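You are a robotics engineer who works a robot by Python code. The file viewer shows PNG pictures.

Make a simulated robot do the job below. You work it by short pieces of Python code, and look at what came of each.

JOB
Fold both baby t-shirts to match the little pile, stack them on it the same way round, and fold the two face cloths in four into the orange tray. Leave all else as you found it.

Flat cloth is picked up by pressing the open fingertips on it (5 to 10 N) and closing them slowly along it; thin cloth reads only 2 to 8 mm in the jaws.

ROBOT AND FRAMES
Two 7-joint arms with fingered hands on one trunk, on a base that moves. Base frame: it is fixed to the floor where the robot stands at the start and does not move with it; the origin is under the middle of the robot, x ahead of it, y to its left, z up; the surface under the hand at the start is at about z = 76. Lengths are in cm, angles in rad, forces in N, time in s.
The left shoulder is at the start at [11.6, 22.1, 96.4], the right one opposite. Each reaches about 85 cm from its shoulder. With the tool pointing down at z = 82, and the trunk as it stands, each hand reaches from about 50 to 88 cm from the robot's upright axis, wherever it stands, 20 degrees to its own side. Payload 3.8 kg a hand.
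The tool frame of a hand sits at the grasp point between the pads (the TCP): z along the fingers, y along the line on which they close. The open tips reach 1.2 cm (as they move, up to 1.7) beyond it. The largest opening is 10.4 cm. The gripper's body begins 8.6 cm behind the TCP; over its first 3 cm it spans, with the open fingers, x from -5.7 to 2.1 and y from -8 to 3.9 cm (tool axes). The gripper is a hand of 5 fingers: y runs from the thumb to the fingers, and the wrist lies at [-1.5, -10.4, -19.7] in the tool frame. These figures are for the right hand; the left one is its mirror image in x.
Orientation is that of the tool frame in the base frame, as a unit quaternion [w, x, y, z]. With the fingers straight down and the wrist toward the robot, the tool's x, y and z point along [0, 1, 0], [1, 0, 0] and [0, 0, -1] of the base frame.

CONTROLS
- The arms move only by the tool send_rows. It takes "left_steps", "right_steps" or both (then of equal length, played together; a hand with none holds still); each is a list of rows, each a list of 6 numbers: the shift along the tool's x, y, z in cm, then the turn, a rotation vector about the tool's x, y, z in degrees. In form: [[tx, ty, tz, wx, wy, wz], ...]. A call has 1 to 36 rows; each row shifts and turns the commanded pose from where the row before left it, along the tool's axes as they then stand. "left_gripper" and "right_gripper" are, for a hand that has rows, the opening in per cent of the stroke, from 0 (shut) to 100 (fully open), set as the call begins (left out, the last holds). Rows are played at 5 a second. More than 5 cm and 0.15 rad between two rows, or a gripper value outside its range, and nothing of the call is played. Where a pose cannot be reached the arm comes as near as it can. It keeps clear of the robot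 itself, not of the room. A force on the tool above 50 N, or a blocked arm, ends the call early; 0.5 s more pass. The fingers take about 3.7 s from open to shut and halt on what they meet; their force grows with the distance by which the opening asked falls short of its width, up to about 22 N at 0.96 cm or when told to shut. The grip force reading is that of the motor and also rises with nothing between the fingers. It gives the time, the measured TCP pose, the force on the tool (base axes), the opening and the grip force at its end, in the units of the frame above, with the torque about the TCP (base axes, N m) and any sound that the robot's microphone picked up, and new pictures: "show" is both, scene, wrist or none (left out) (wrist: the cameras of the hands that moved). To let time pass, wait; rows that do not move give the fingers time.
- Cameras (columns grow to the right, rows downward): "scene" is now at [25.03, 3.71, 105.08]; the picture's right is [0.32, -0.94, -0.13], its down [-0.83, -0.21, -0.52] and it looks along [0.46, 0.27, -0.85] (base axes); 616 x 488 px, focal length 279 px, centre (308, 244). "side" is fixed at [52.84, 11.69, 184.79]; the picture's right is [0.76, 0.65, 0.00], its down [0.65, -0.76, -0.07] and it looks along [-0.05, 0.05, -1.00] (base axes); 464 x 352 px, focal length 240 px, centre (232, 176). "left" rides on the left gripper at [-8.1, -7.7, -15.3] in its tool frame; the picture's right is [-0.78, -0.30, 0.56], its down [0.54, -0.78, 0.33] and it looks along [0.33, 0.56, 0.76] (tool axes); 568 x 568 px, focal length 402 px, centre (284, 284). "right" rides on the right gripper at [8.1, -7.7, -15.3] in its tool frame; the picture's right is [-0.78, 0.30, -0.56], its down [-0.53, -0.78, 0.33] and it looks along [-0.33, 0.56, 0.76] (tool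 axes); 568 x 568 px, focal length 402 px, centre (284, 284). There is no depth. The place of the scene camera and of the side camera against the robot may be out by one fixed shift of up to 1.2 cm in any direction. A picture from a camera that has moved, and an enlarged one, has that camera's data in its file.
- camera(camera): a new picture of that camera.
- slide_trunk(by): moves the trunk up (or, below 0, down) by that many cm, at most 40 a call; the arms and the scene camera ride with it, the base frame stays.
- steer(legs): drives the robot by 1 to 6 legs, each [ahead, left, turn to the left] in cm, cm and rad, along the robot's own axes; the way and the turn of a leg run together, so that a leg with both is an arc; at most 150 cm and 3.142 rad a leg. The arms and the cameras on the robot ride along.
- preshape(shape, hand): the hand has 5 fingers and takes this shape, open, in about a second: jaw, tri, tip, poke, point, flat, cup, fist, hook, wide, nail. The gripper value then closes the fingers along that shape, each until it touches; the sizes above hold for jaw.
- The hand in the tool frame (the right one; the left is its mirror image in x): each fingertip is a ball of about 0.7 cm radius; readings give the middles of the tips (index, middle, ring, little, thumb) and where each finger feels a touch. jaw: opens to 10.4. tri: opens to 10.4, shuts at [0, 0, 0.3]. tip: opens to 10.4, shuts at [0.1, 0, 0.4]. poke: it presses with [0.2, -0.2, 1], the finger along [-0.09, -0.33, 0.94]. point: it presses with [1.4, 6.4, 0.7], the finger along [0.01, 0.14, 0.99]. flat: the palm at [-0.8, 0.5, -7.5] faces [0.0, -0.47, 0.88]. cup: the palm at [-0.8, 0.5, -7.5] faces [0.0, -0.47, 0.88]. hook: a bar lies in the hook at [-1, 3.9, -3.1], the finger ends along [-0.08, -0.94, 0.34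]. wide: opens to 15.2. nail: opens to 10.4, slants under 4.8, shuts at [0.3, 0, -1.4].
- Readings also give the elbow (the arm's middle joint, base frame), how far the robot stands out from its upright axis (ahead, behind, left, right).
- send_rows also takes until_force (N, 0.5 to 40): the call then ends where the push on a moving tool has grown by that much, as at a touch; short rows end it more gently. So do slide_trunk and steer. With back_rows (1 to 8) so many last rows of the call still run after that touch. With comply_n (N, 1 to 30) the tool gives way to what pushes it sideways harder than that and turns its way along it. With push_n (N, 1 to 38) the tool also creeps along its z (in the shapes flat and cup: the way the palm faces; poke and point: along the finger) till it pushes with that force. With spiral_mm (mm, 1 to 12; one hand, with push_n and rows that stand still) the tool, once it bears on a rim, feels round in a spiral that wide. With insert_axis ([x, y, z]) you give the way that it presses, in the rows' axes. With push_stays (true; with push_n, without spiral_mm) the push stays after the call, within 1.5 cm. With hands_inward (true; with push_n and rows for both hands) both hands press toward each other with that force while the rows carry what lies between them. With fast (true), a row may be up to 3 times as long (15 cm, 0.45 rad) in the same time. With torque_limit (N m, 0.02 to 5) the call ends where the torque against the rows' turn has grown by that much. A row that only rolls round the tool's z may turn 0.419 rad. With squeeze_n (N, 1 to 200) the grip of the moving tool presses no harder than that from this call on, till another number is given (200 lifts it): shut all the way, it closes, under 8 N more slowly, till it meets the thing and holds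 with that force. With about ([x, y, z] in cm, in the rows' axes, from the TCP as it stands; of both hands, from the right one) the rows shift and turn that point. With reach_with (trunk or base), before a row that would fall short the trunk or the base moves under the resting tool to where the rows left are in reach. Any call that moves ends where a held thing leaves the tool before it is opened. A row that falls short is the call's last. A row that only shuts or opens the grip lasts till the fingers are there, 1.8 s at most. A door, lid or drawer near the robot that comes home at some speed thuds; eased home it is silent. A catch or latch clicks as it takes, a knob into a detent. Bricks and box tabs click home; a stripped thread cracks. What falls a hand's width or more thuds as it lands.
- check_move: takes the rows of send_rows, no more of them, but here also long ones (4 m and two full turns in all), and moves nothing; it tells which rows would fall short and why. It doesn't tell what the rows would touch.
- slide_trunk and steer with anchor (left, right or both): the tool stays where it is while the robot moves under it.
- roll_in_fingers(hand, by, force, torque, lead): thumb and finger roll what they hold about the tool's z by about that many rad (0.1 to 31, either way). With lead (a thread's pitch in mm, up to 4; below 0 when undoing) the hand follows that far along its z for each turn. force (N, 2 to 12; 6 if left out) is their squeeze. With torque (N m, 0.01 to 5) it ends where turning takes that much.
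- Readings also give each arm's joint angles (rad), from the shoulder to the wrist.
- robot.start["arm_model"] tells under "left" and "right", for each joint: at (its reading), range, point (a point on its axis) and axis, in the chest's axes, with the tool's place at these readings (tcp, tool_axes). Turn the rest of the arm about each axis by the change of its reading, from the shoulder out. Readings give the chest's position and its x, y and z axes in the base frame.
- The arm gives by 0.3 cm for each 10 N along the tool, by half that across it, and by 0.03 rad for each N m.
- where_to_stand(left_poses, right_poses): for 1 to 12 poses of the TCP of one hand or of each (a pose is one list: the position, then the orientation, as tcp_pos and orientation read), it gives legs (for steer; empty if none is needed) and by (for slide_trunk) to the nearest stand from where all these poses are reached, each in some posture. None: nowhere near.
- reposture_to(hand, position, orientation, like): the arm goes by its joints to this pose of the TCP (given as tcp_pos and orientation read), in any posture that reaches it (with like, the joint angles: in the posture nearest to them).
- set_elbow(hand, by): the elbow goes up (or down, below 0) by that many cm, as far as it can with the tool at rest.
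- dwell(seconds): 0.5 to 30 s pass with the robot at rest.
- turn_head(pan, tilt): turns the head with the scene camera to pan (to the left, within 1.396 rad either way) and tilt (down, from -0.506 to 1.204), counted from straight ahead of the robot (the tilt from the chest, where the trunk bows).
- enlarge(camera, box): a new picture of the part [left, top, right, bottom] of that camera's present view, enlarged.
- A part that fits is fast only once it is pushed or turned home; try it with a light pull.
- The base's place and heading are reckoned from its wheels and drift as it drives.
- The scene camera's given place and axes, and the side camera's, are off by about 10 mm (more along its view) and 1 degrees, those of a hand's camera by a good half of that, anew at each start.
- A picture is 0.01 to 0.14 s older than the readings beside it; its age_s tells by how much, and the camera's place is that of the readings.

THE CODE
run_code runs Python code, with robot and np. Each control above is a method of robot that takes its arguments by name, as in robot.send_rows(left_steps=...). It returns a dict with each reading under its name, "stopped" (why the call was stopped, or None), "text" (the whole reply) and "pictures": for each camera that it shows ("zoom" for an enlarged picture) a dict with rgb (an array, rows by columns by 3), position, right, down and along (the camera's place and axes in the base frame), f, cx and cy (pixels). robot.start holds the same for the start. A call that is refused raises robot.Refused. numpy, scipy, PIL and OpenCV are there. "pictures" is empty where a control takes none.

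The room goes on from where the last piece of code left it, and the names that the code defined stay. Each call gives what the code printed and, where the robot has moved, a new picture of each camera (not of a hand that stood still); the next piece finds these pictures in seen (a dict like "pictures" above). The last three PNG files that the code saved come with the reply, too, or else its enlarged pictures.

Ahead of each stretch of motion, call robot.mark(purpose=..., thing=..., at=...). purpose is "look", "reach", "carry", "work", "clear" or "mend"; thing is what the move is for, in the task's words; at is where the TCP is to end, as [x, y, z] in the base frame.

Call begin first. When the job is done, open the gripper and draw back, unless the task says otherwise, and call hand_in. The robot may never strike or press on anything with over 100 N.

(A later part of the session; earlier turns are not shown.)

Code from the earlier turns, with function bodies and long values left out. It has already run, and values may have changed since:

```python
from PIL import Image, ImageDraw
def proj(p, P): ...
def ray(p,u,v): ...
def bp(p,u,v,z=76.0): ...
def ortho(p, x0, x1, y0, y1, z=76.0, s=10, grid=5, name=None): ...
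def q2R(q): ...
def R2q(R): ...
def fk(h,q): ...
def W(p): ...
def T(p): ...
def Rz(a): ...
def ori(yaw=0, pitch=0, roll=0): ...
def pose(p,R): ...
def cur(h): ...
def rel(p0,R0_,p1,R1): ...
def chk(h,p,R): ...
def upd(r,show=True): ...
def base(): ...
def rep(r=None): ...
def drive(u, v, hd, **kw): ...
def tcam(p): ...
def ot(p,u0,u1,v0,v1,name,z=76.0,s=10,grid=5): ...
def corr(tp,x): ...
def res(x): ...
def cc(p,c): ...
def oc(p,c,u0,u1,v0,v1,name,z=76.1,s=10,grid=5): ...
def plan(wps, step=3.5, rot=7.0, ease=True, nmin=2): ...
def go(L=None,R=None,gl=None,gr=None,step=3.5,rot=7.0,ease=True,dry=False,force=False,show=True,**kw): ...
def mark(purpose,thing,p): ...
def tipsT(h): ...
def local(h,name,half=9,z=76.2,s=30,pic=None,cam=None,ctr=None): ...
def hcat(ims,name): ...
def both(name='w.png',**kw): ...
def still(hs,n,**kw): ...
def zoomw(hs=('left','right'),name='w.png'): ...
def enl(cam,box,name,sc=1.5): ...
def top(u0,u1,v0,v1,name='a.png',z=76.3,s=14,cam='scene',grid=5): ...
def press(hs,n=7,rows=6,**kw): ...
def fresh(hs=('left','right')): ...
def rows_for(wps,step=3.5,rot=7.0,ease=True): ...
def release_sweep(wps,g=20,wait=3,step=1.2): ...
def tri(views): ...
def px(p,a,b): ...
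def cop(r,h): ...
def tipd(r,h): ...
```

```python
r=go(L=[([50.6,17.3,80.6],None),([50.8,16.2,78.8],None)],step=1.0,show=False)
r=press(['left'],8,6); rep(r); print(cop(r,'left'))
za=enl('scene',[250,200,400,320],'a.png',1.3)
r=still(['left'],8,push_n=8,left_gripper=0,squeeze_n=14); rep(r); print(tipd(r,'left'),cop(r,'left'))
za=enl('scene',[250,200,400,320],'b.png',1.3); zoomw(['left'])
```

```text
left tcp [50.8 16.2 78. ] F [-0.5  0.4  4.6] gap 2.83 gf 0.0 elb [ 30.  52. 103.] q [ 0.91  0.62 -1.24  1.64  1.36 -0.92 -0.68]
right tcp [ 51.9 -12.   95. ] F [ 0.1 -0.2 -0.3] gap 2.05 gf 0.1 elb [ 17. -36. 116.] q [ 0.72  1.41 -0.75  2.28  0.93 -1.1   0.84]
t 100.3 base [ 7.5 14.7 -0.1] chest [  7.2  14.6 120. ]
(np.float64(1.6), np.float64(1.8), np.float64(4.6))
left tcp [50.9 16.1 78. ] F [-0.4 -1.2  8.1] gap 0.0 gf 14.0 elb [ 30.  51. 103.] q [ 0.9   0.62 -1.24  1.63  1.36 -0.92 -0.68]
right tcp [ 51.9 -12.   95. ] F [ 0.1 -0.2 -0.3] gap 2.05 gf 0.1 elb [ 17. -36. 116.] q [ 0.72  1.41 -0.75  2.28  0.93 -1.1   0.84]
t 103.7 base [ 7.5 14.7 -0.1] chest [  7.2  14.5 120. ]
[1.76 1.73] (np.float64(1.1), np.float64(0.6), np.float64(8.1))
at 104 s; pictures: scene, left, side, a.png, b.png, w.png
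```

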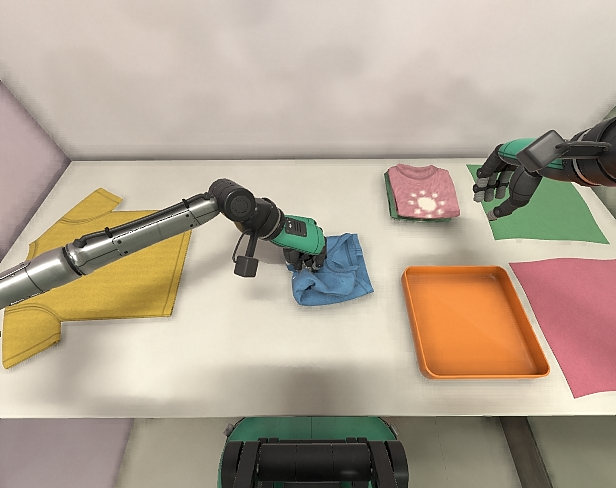

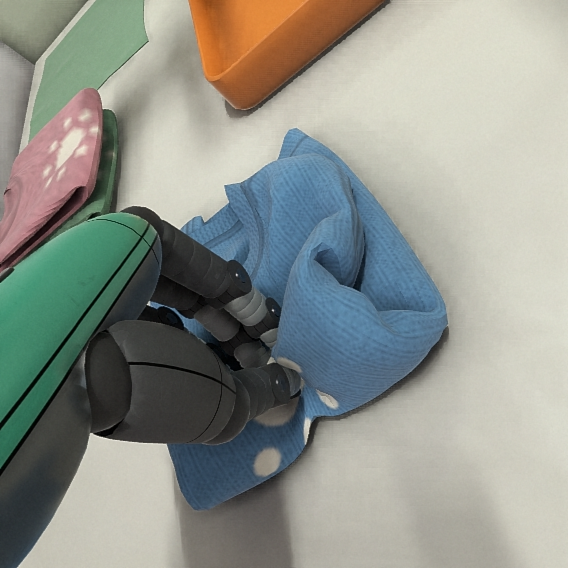

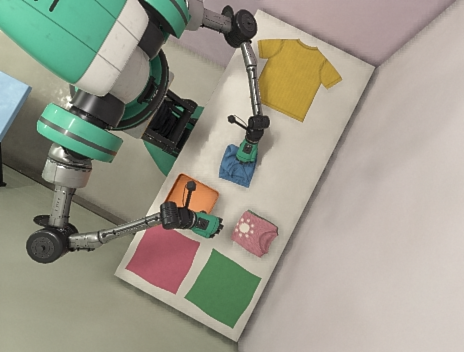

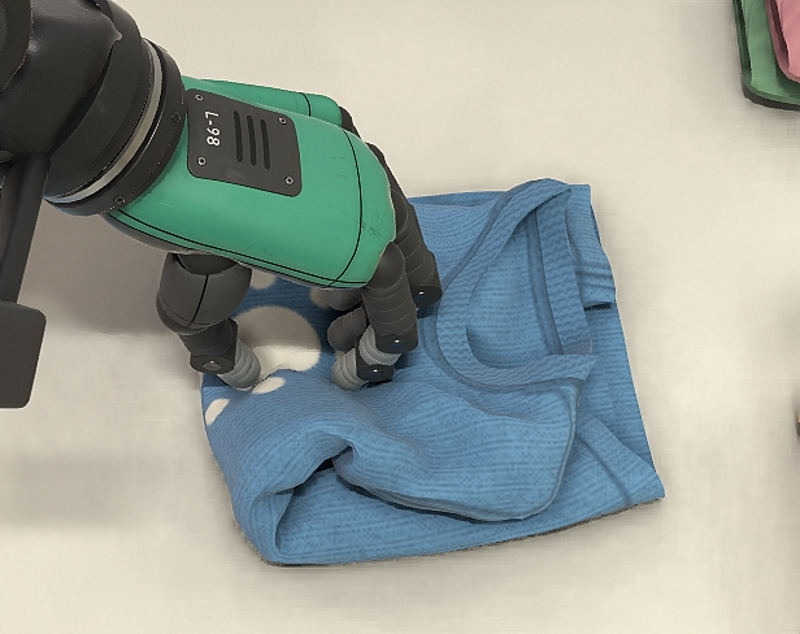

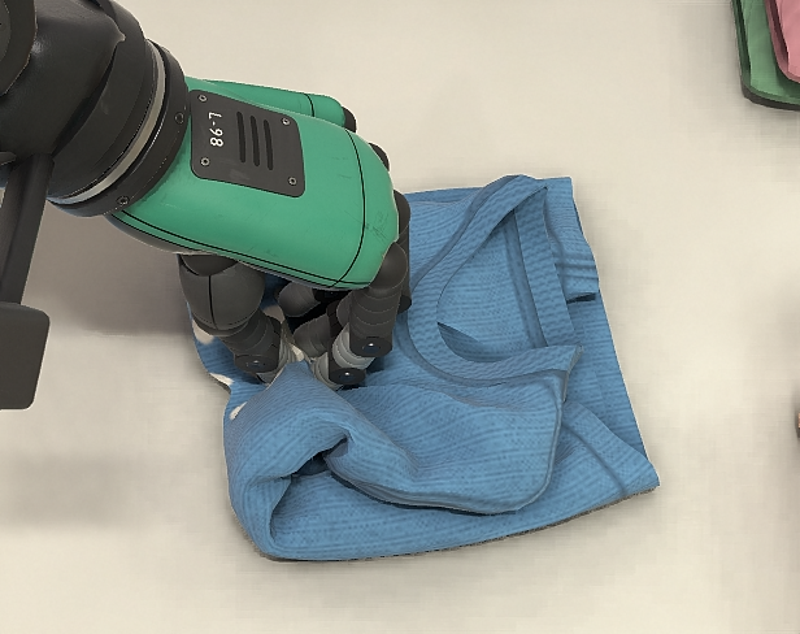

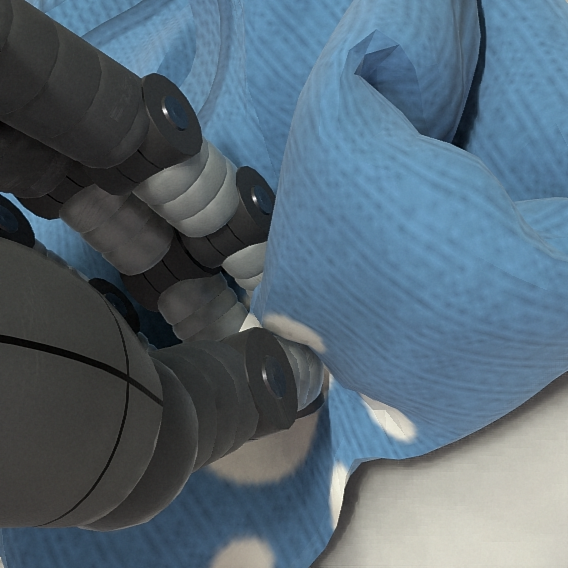

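```python
mark('carry','blue baby t-shirt (to the pile)',[66,-11.7,82])
r=go(L=[([51,15.5,85],ori(-84,6)),([53,13,95],ori(-65,16)),([60,8,100],ori(-25,24)),([66,5.5,100],ori(0,26))],step=2.6,rot=6)
za=enl('scene',[240,40,480,250],'a.png',1.3)
```

```text
left tcp [66.   5.4 99.6] F [-0.3 -0.   0. ] gap 0.0 gf 13.9 elb [ 35.  36. 103.] q [ 1.01  0.05 -1.09  1.59 -0.13 -1.46  1.09]
right tcp [ 52. -12.  95.] F [ 0.2 -0.2 -0.3] gap 2.05 gf 0.0 elb [ 17. -36. 116.] q [ 0.72  1.41 -0.75  2.28  0.93 -1.1   0.84]
t 108.1 base [ 7.5 14.7 -0.1] chest [  7.2  14.5 120. ]
at 108 s; pictures: scene, left, side, a.png
```

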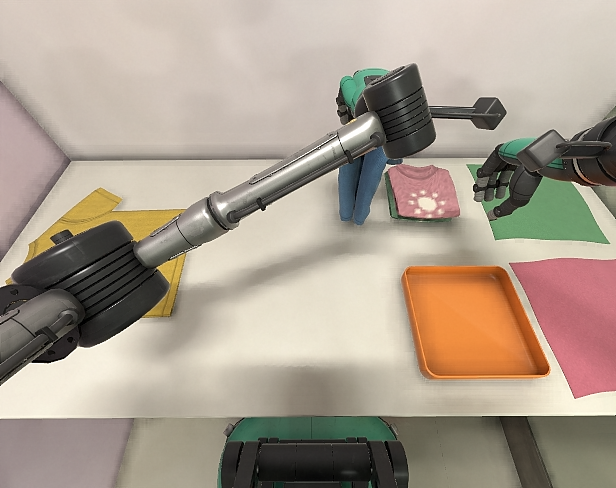

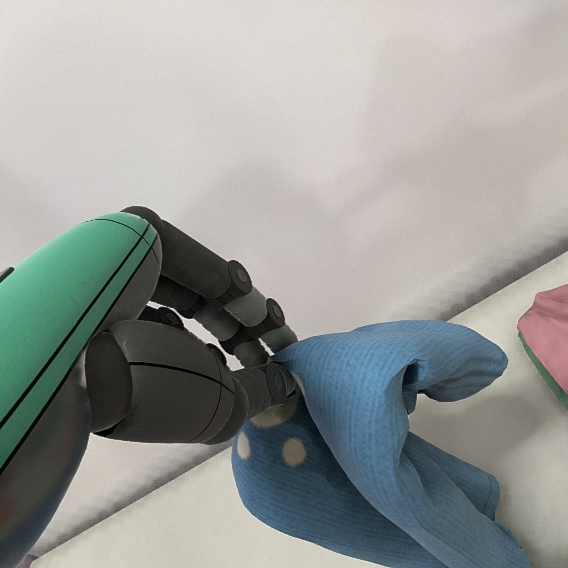

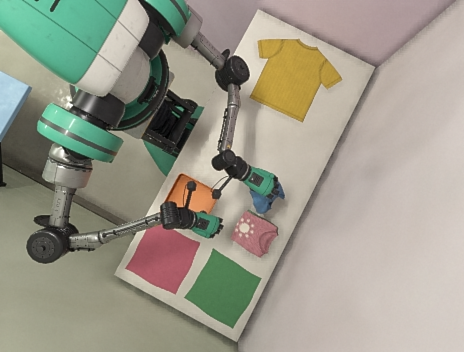

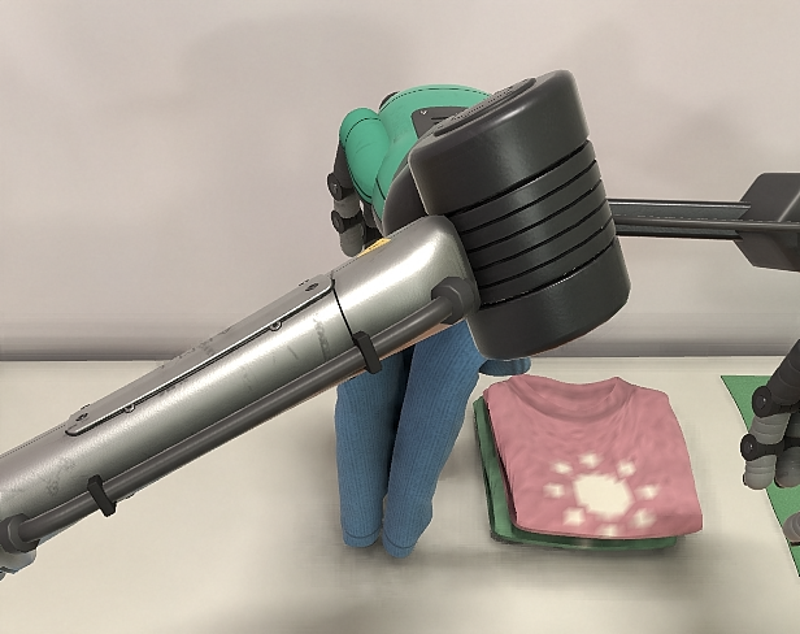

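```python
za=enl('side',[230,165,305,235],'a.png',2)
zb=enl('left',[200,280,568,568],'b.png',1.6)
zc=enl('right',[0,0,250,300],'c.png',1.2)
```

```text
at 109 s; pictures: a.png, b.png, c.png
```

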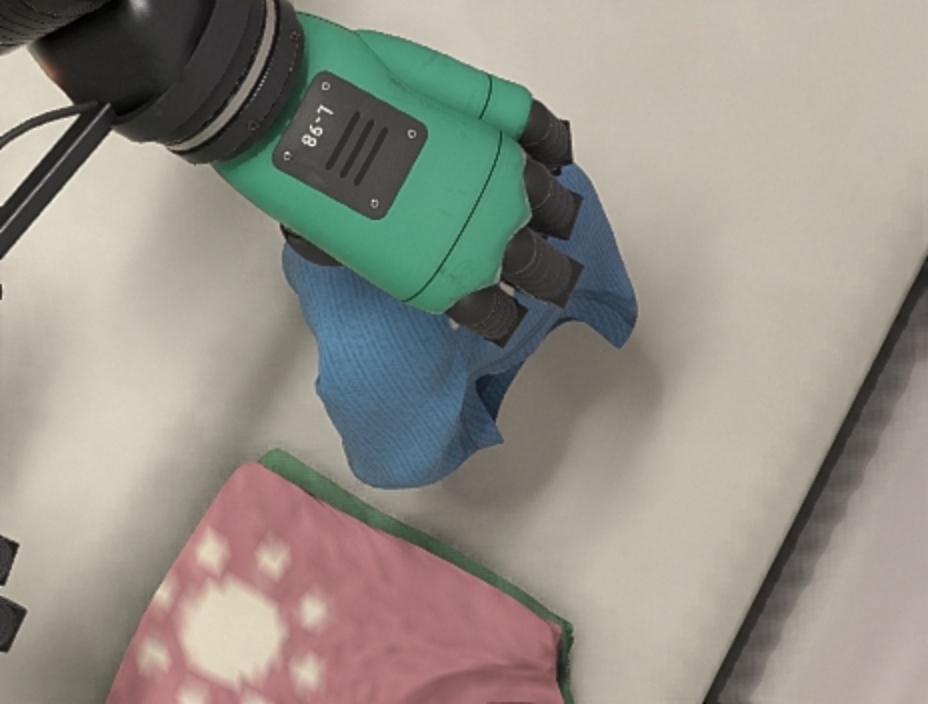

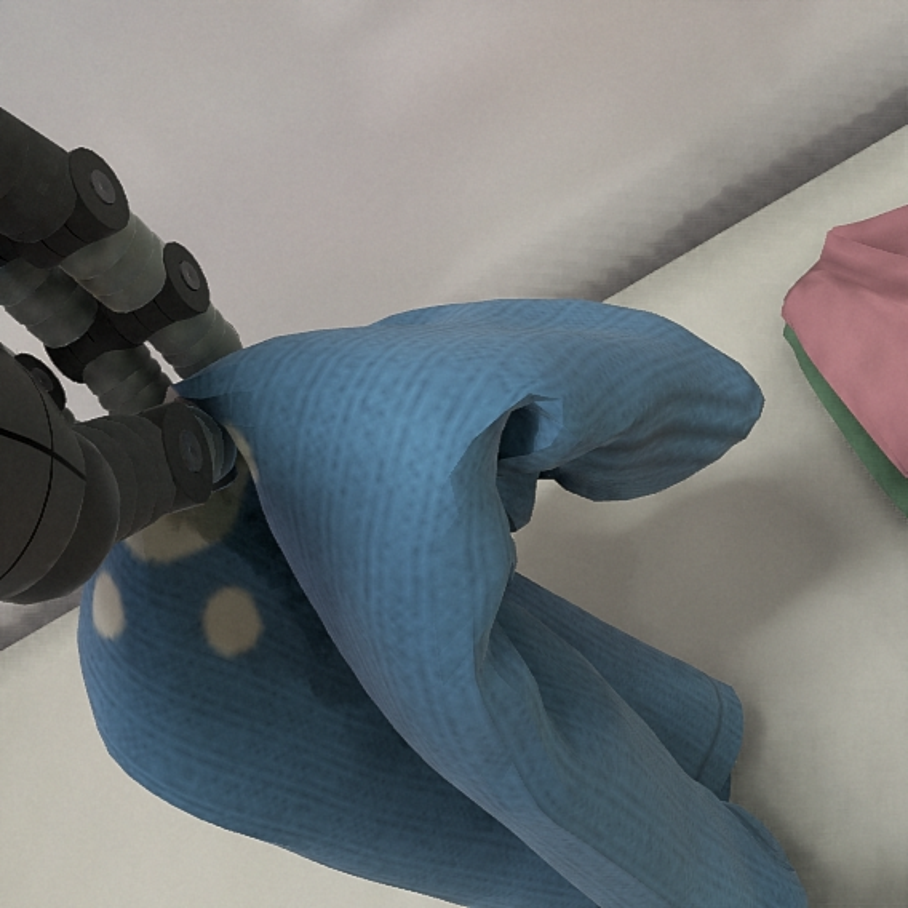

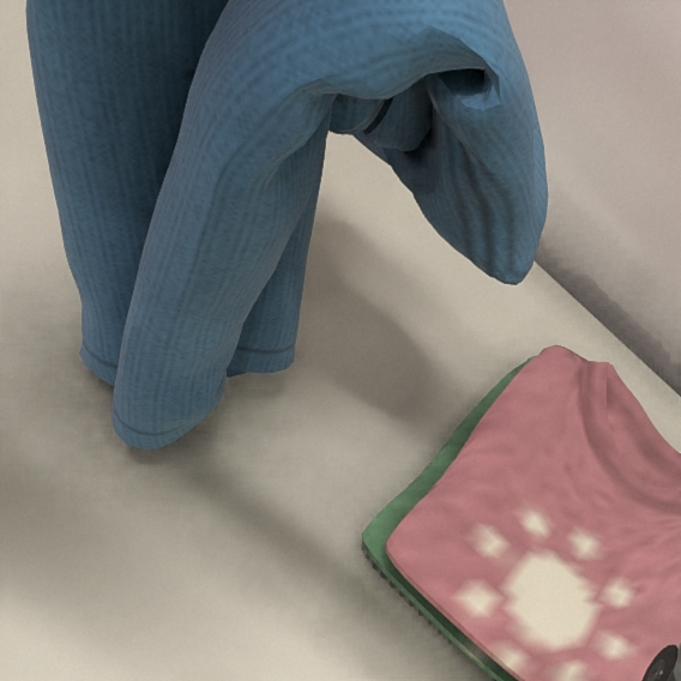

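```python
mark('mend','blue baby t-shirt (lay it out flat again)',[65,11,79])
r=go(L=[([55,9,102],ori(0,26)),([43.5,11,101.5],ori(0,26)),([46,11,97],ori(0,26)),([52,11,91.5],ori(0,26)),([58,11,87],ori(0,26))],step=2.2)
za=enl('scene',[250,170,430,330],'a.png',1.3); top(30,80,-10,40,'b.png',s=16,cam='side')
```

```text
left tcp [58. 11. 87.] F [-0.6 -0.1  0.3] gap 0.0 gf 13.7 elb [28. 43. 96.] q [ 0.66  0.3  -1.18  1.84 -0.39 -1.37  1.24]
right tcp [ 52. -12.  95.] F [-0.1 -0.1 -0.2] gap 2.05 gf 0.1 elb [ 17. -36. 116.] q [ 0.72  1.41 -0.75  2.28  0.93 -1.1   0.84]
t 114.2 base [ 7.5 14.7 -0.1] chest [  7.2  14.6 120. ]
at 114 s; pictures: scene, left, side, a.png, b.png
```

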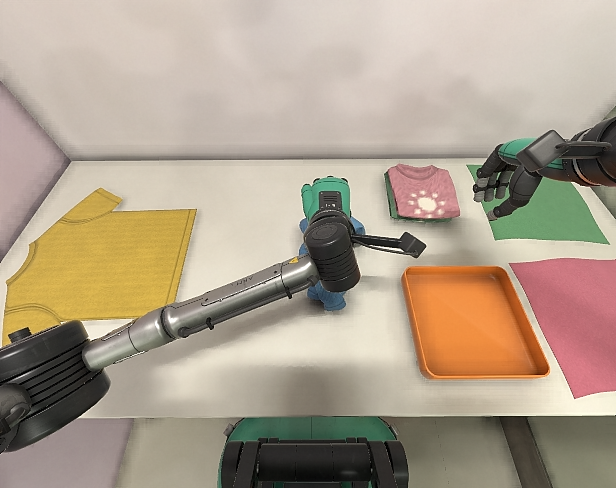

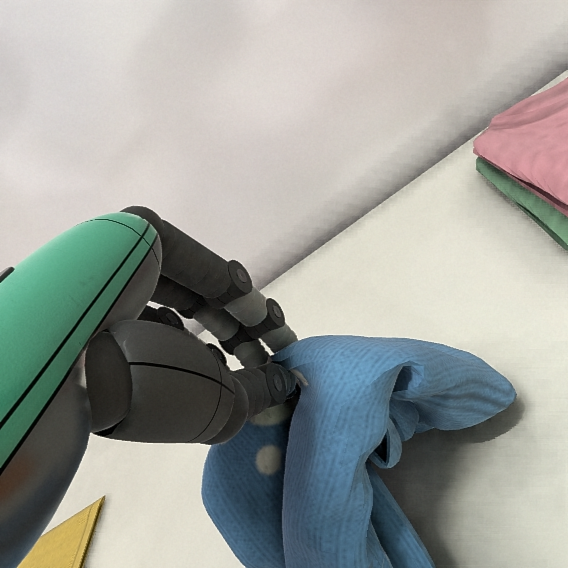

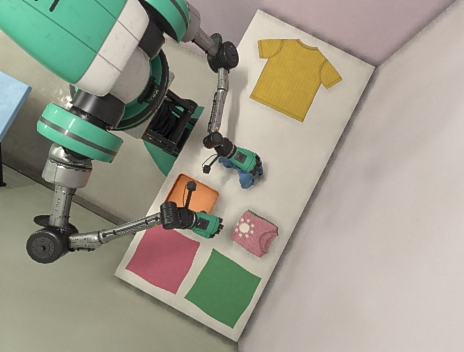

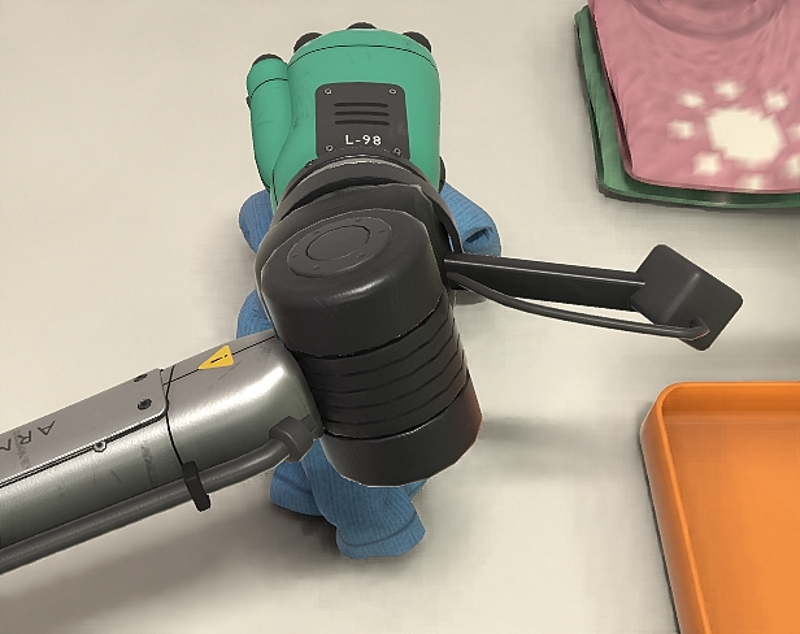

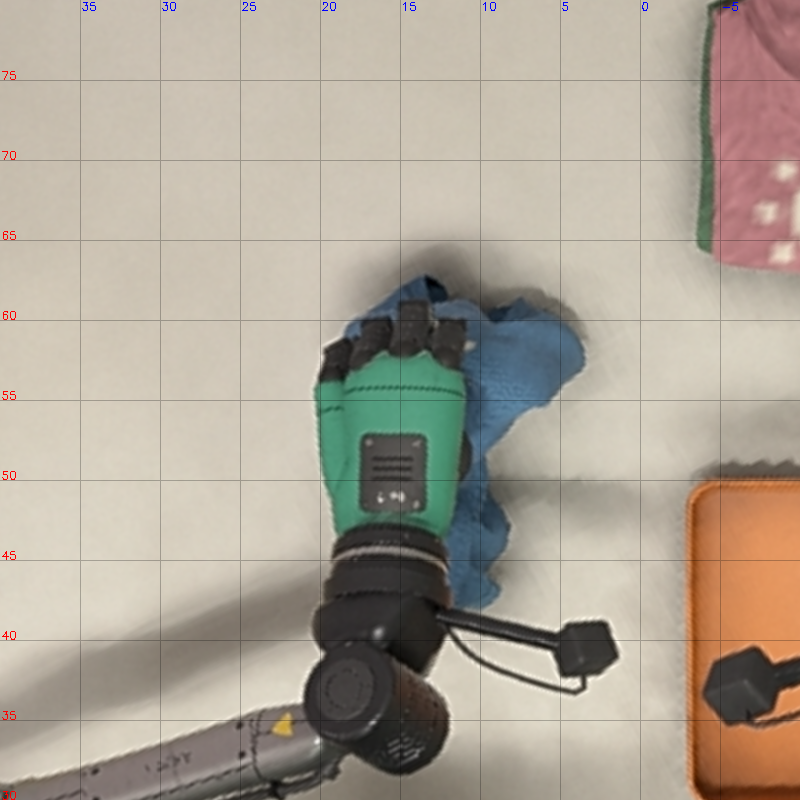

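```python
p=robot.camera(camera='right')['pictures']['right']; Image.fromarray(p['rgb']).save('a.png')
zc=enl('right',[0,100,200,420],'b.png',1.4)
zb=enl('left',[180,300,568,568],'c.png',1.6)
```

```text
at 114 s; pictures: a.png, b.png, c.png
```

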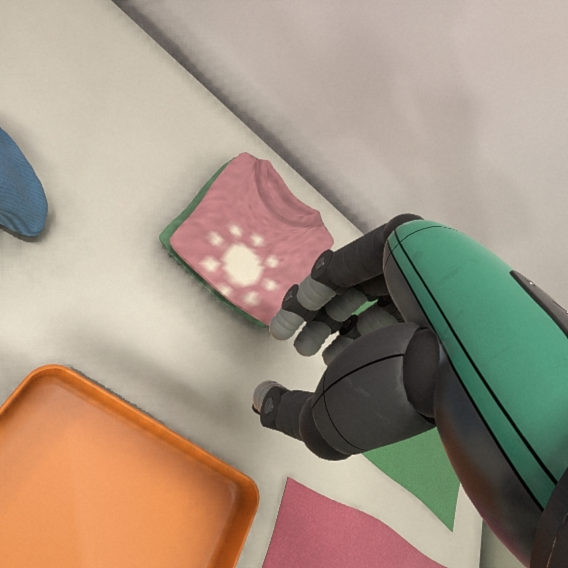

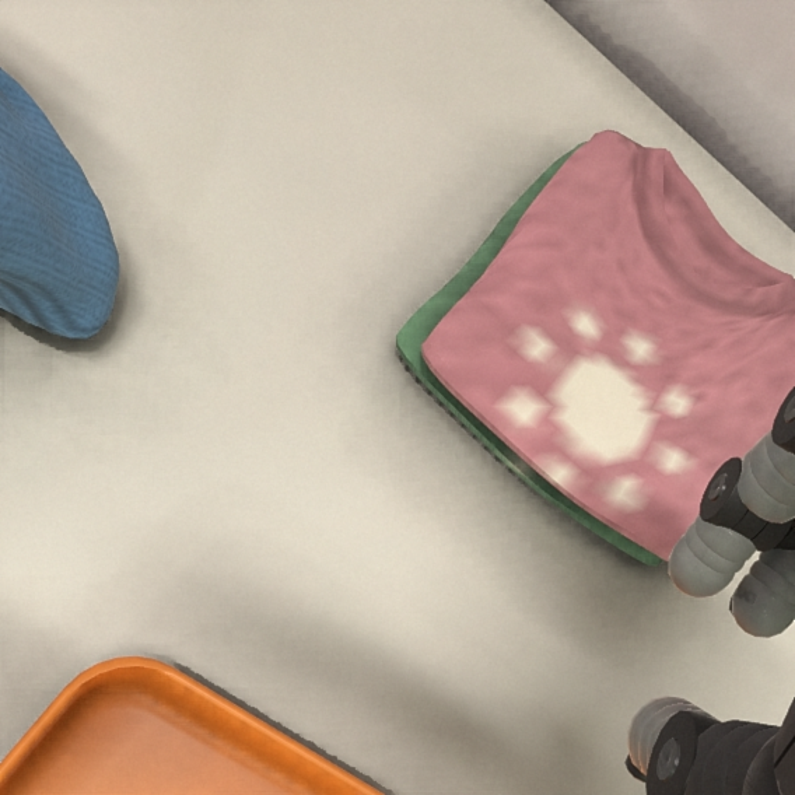

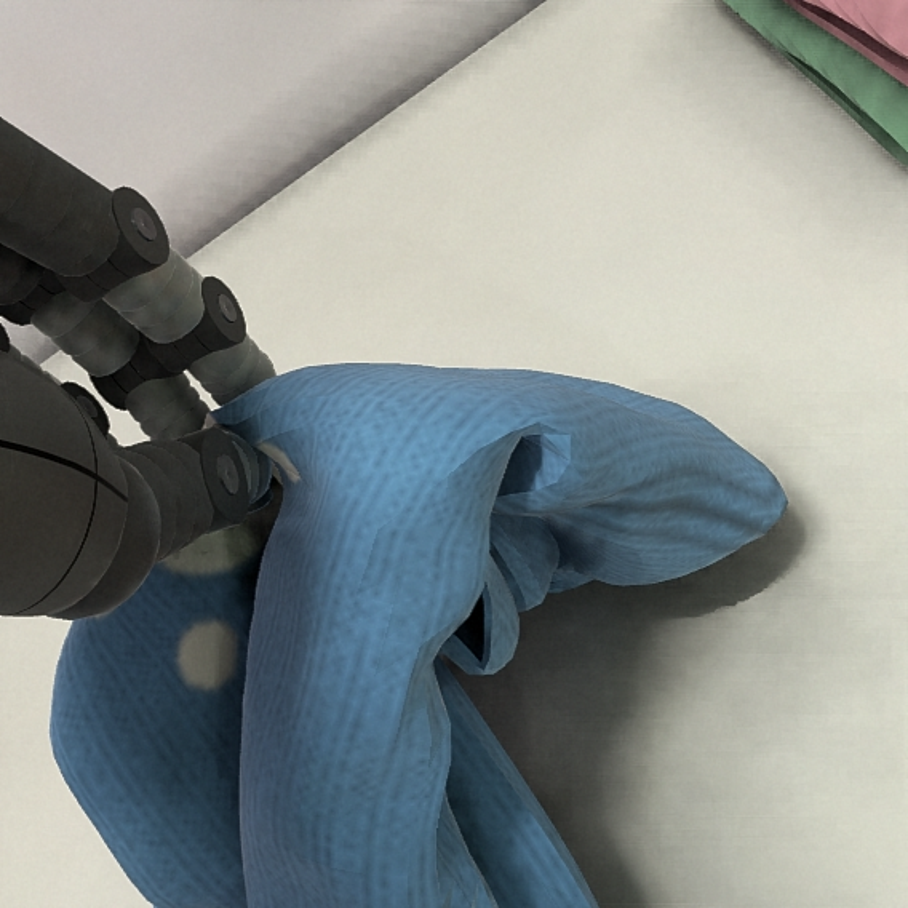

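```python
r=go(L=[([62,12,88.3],ori(0,28)),([66.5,13,88],ori(0,30)),([66,13,85.8],ori(0,28)),([62,13,82],ori(0,16)),([58.5,13,79.3],ori(0,4))],step=1.6,rot=5)
za=enl('scene',[250,170,430,340],'a.png',1.3); top(30,80,-10,40,'b.png',s=16,cam='side')
```

```text
left tcp [58.5 13.  79.4] F [ 0.1 -0.1  2.5] gap 0.0 gf 14.0 elb [29. 42. 97.] q [ 0.7   0.27 -1.08  1.63  0.04 -1.34  1.09]
right tcp [ 51.9 -12.   95. ] F [ 0.   0.  -0.2] gap 2.05 gf 0.0 elb [ 17. -36. 116.] q [ 0.72  1.41 -0.75  2.28  0.93 -1.1   0.84]
t 117.4 base [ 7.5 14.7 -0.1] chest [  7.2  14.6 120. ]
at 118 s; pictures: scene, left, side, a.png, b.png
```

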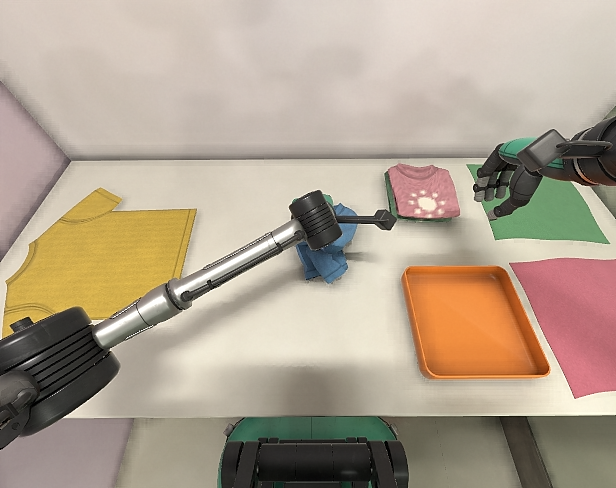

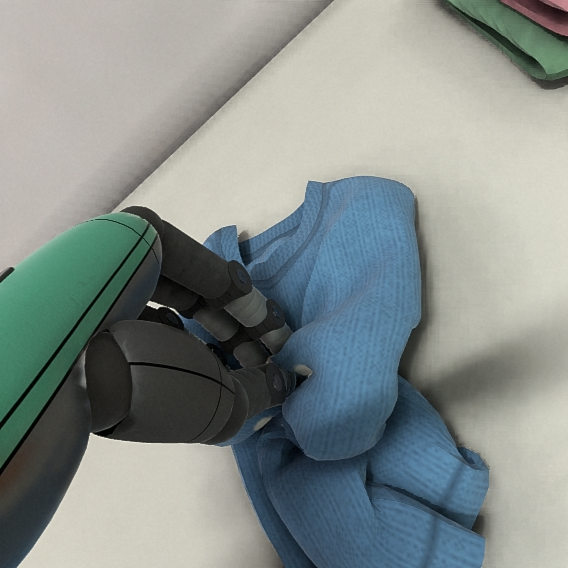

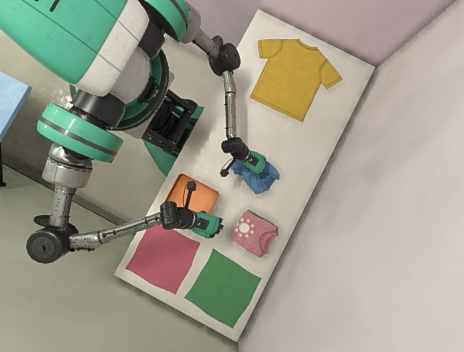

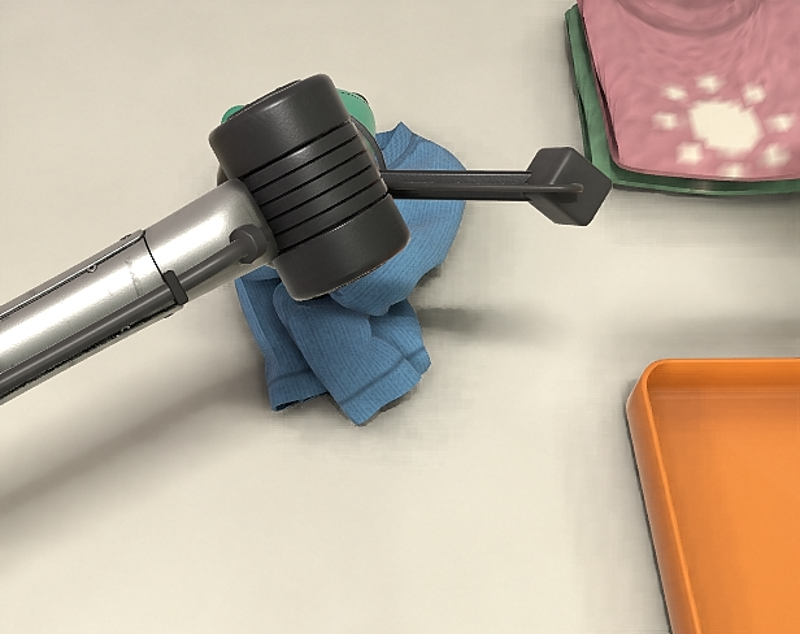

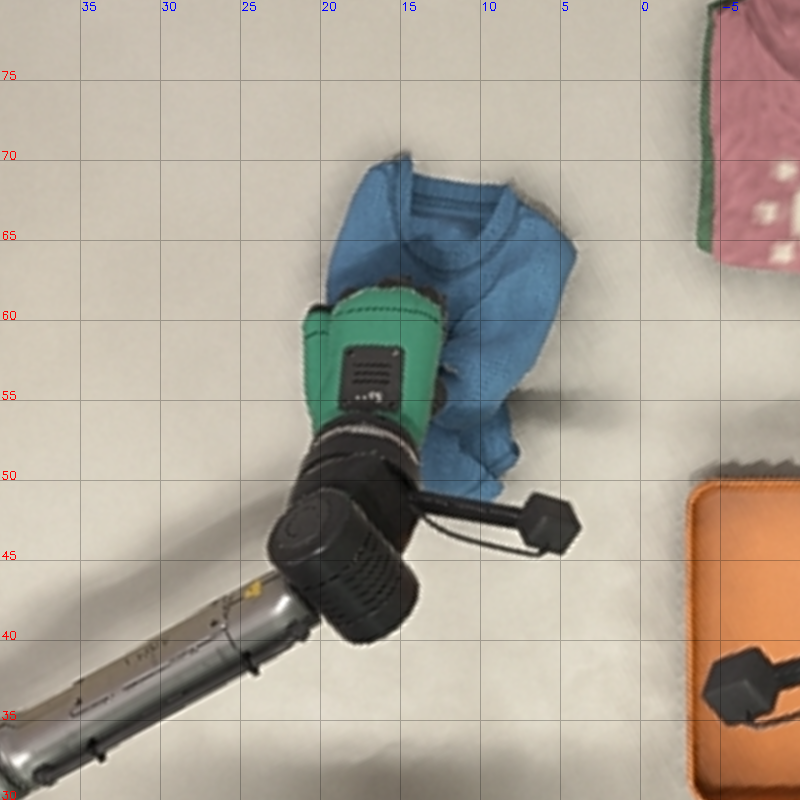

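```python
mark('mend','blue baby t-shirt (let go, look at the hem half)',[50,24,90])
r=release_sweep({'left':[([58.5,13.2,82],None),([56,18,88],ori(-15,2)),([50,26,91],ori(-35,0))]},g=30,step=2.8)
za=enl('scene',[265,185,395,305],'a.png',1.6); top(35,78,-5,32,'b.png',s=20,cam='side')
```

```text
left tcp [49.9 26.1 91. ] F [-0.5 -0.4  0.4] gap 2.99 gf 0.1 elb [ 23.  59. 105.] q [ 0.65  0.95 -0.78  2.24  0.83 -1.19  0.42]
right tcp [ 52. -12.  95.] F [ 0.   0.  -0.3] gap 2.05 gf 0.0 elb [ 17. -36. 116.] q [ 0.72  1.41 -0.75  2.28  0.93 -1.1   0.84]
t 121.2 base [ 7.5 14.7 -0.1] chest [  7.2  14.6 120. ]
at 121 s; pictures: scene, left, side, a.png, b.png
```

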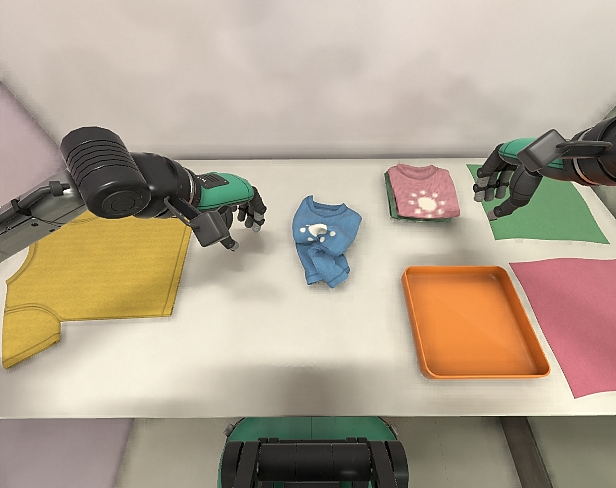

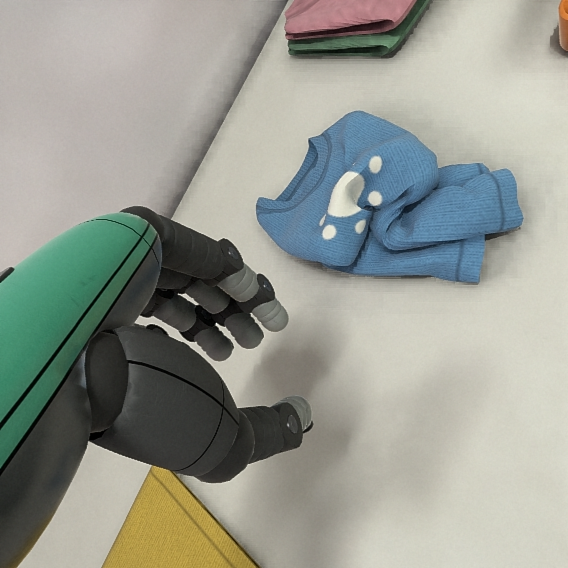

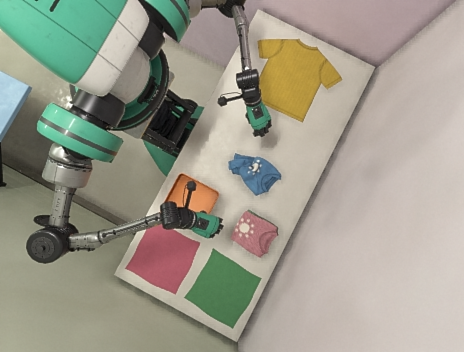

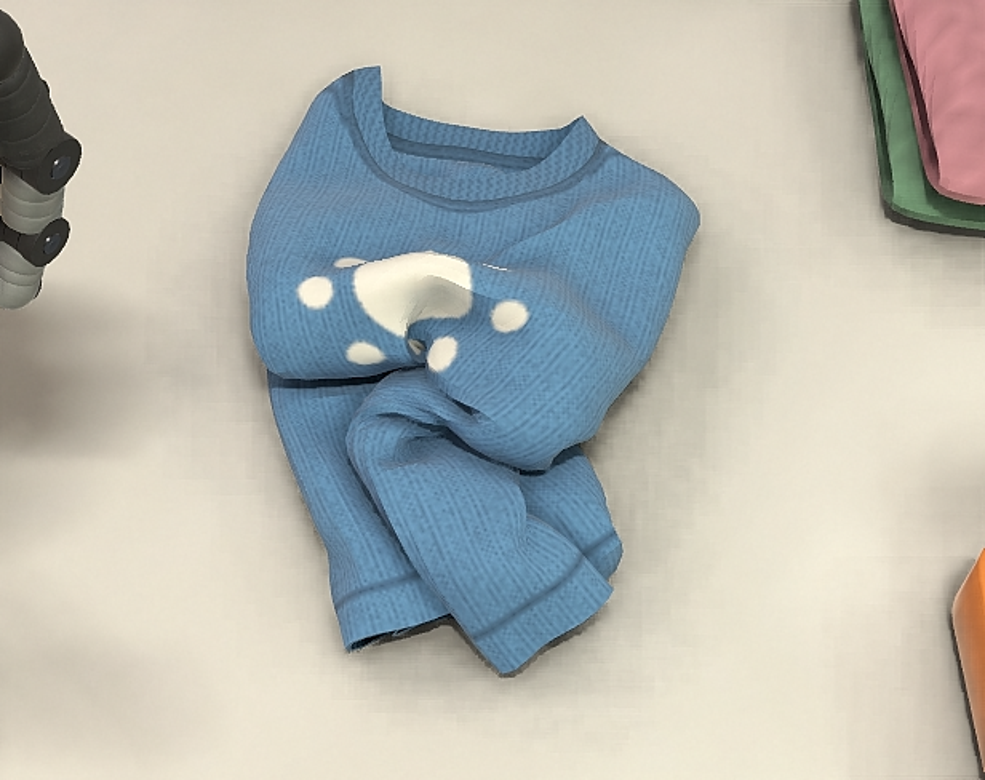

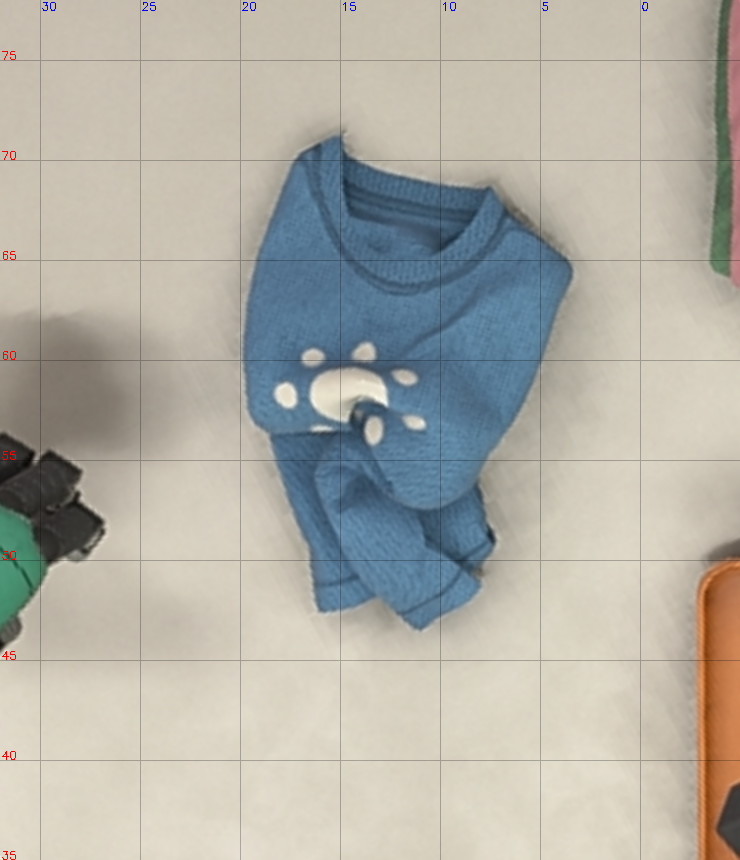

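```python
mark('mend','blue baby t-shirt (open out the hem)',[48,11,78])
r=go(R=[([49.5,3,89],ori(22)),([48.2,11,81.5],ori(35))],gr=20)
fresh(['right']); local('right','w.png',z=77,half=9,s=32)
zb=enl('right',[100,220,400,520],'c.png',1.3)
```

```text
left tcp [49.9 26.1 90.9] F [-0.8 -0.2  0.6] gap 2.99 gf 0.0 elb [ 23.  59. 105.] q [ 0.65  0.95 -0.78  2.24  0.83 -1.19  0.42]
right tcp [48.2 11.  81.6] F [ 0.  -0.3 -0.3] gap 2.05 gf 0.0 elb [ 25. -25. 101.] q [ 0.69  0.75 -1.13  2.09  0.49 -1.1   0.62]
t 123.7 base [ 7.5 14.7 -0.1] chest [  7.2  14.6 120. ]
at 124 s; pictures: scene, right, side, w.png, c.png
```

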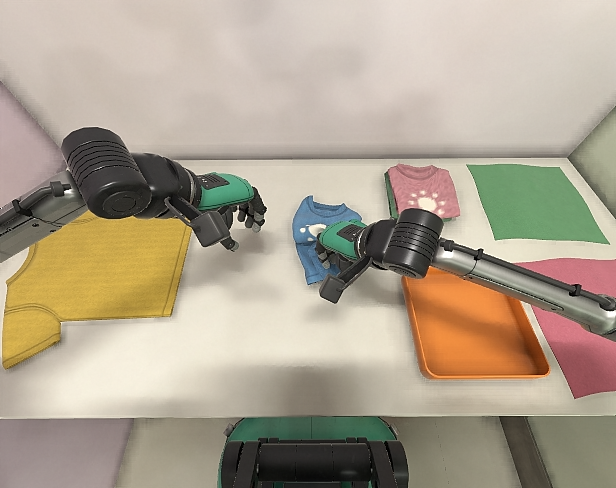

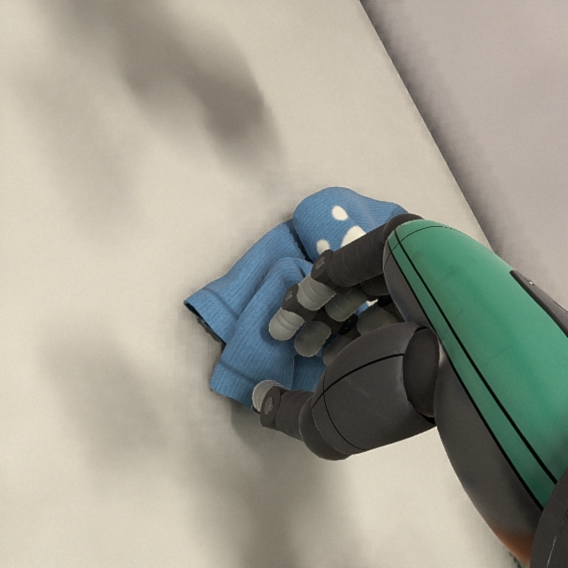

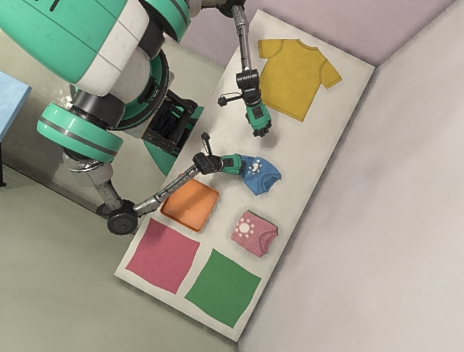

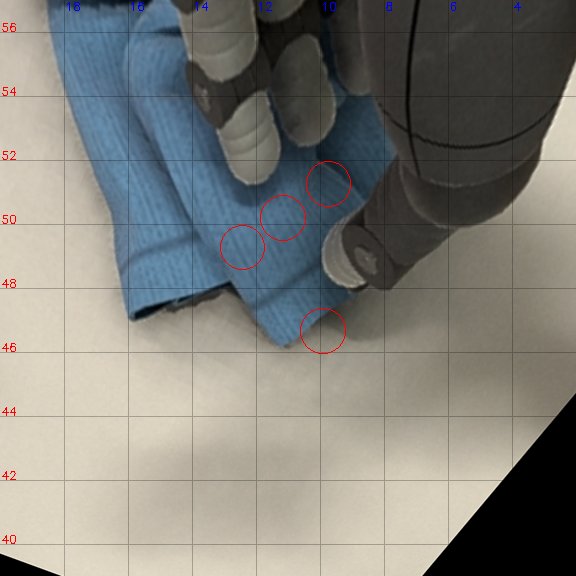

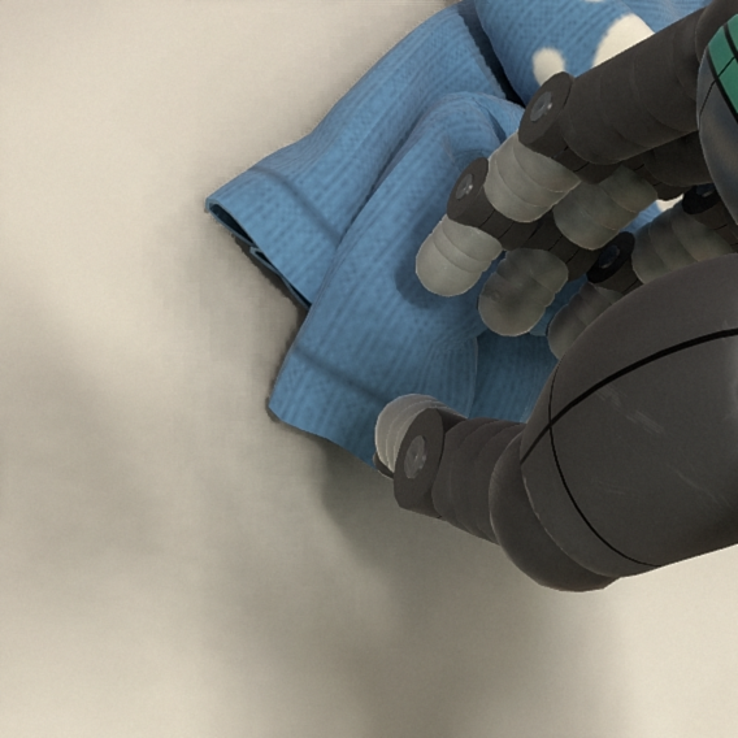

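```python
r=go(R=[([48.1,11.1,78.3],ori(35,7))],step=1.6,show=False)
r=press(['right'],5,7); rep(r); print(cop(r,'right'))
r=still(['right'],7,push_n=5,right_gripper=0,squeeze_n=14); print(tipd(r,'right'))
r=go(R=[([47.8,10.2,81],ori(33,5,-8)),([47.2,7.5,82.5],ori(28,3,-20))],step=1.3)
p,R=cur('right'); print('z axis',T(R[:,2]).round(2))
za=enl('scene',[265,185,415,325],'a.png',1.6)
```

```text
left tcp [49.9 26.1 91. ] F [-0.8 -0.1  0.6] gap 2.99 gf 0.0 elb [ 23.  59. 105.] q [ 0.65  0.95 -0.78  2.24  0.83 -1.19  0.42]
right tcp [48.2 11.2 77.9] F [-0.5 -1.2  4.4] gap 2.0 gf 0.1 elb [ 22. -26. 100.] q [ 0.55  0.77 -1.14  2.05  0.26 -0.87  0.7 ]
t 126.7 base [ 7.5 14.7 -0.1] chest [  7.2  14.6 120. ]
(np.float64(-0.9), np.float64(2.0), np.float64(4.5))
[1.43 1.52]
left tcp [49.9 26.1 90.9] F [-0.8 -0.4  0.5] gap 2.99 gf 0.0 elb [ 23.  59. 105.] q [ 0.65  0.95 -0.78  2.24  0.83 -1.19  0.42]
right tcp [47.2  7.4 82.2] F [ 0.   0.1 -0.3] gap 0.0 gf 13.8 elb [ 24. -24.  99.] q [ 0.6   0.7  -1.19  2.21  0.01 -1.41  0.7 ]
t 131.4 base [ 7.5 14.7 -0.1] chest [  7.2  14.6 120. ]
z axis [ 0.2  -0.28 -0.94]
at 132 s; pictures: scene, right, side, a.png
```

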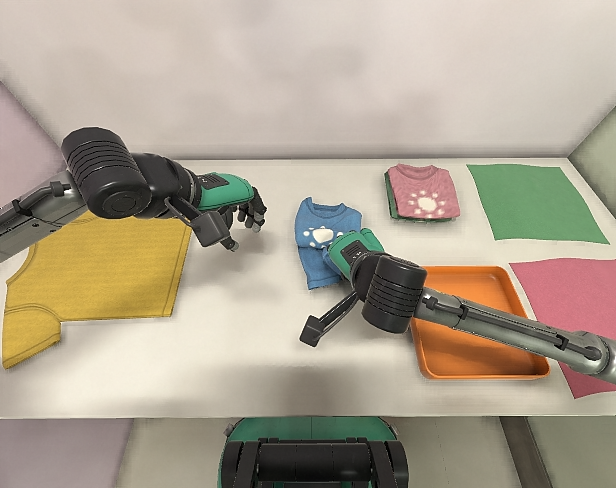

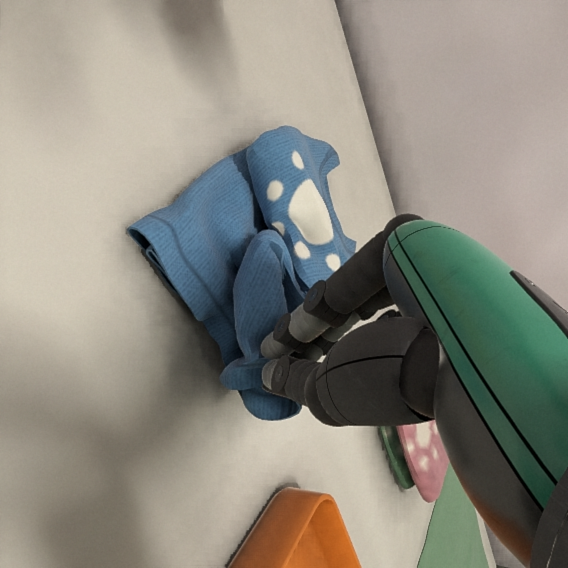

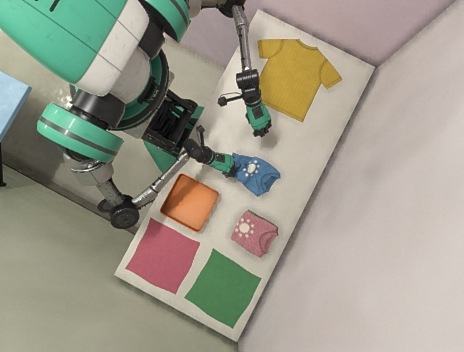

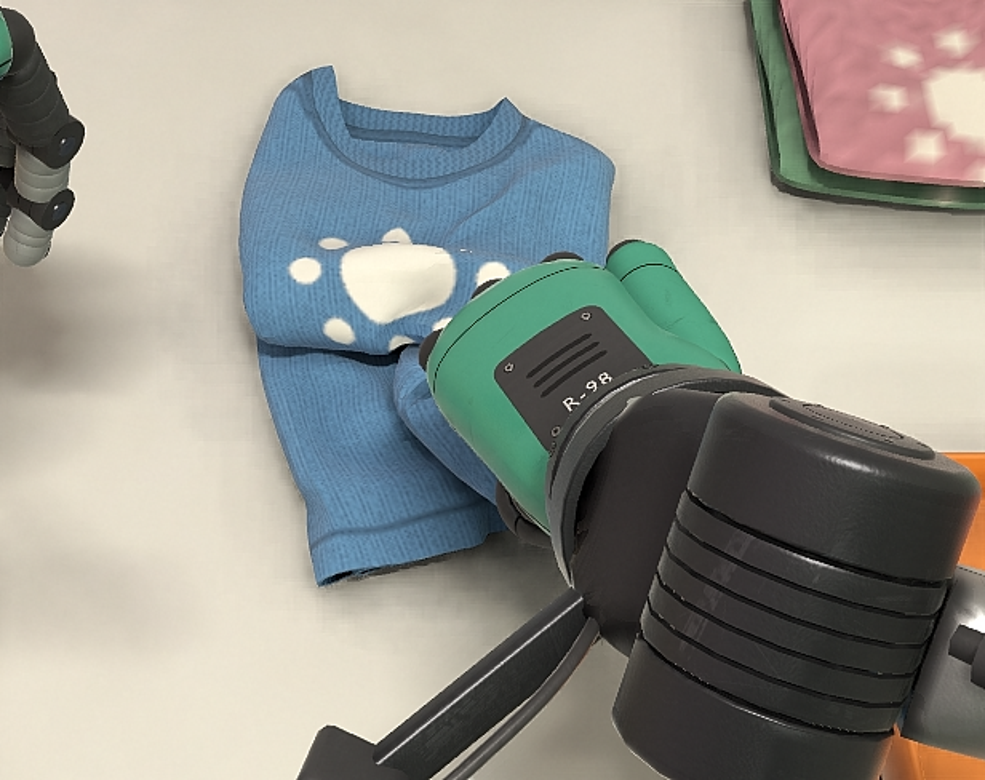

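```python
r=go(L=[([50,21,86],ori(-35,0)),([49.2,15,81],ori(-35,0))],R=[([46.8,5.5,82.7],ori(28,2,5)),([46.3,4.6,82],ori(25,0,28))],gl=20,step=2.0)
fresh(); local('left','w.png',z=76.6,half=9,s=32)
za=enl('scene',[265,185,415,325],'a.png',1.6)
```

```text
left tcp [49.2 15.  80.9] F [-0.6  0.1  0.2] gap 2.0 gf 0.0 elb [25. 50. 98.] q [ 0.59  0.57 -1.03  2.    0.42 -1.16  0.53]
right tcp [46.2  4.5 82. ] F [ 0.1  0.3 -0.1] gap 0.0 gf 14.4 elb [ 19. -32. 106.] q [ 0.48  1.1  -0.93  2.08  1.07 -0.62  0.54]
t 136.0 base [ 7.5 14.7 -0.1] chest [  7.2  14.6 120. ]
at 136 s; pictures: scene, right, left, side, w.png, a.png
```

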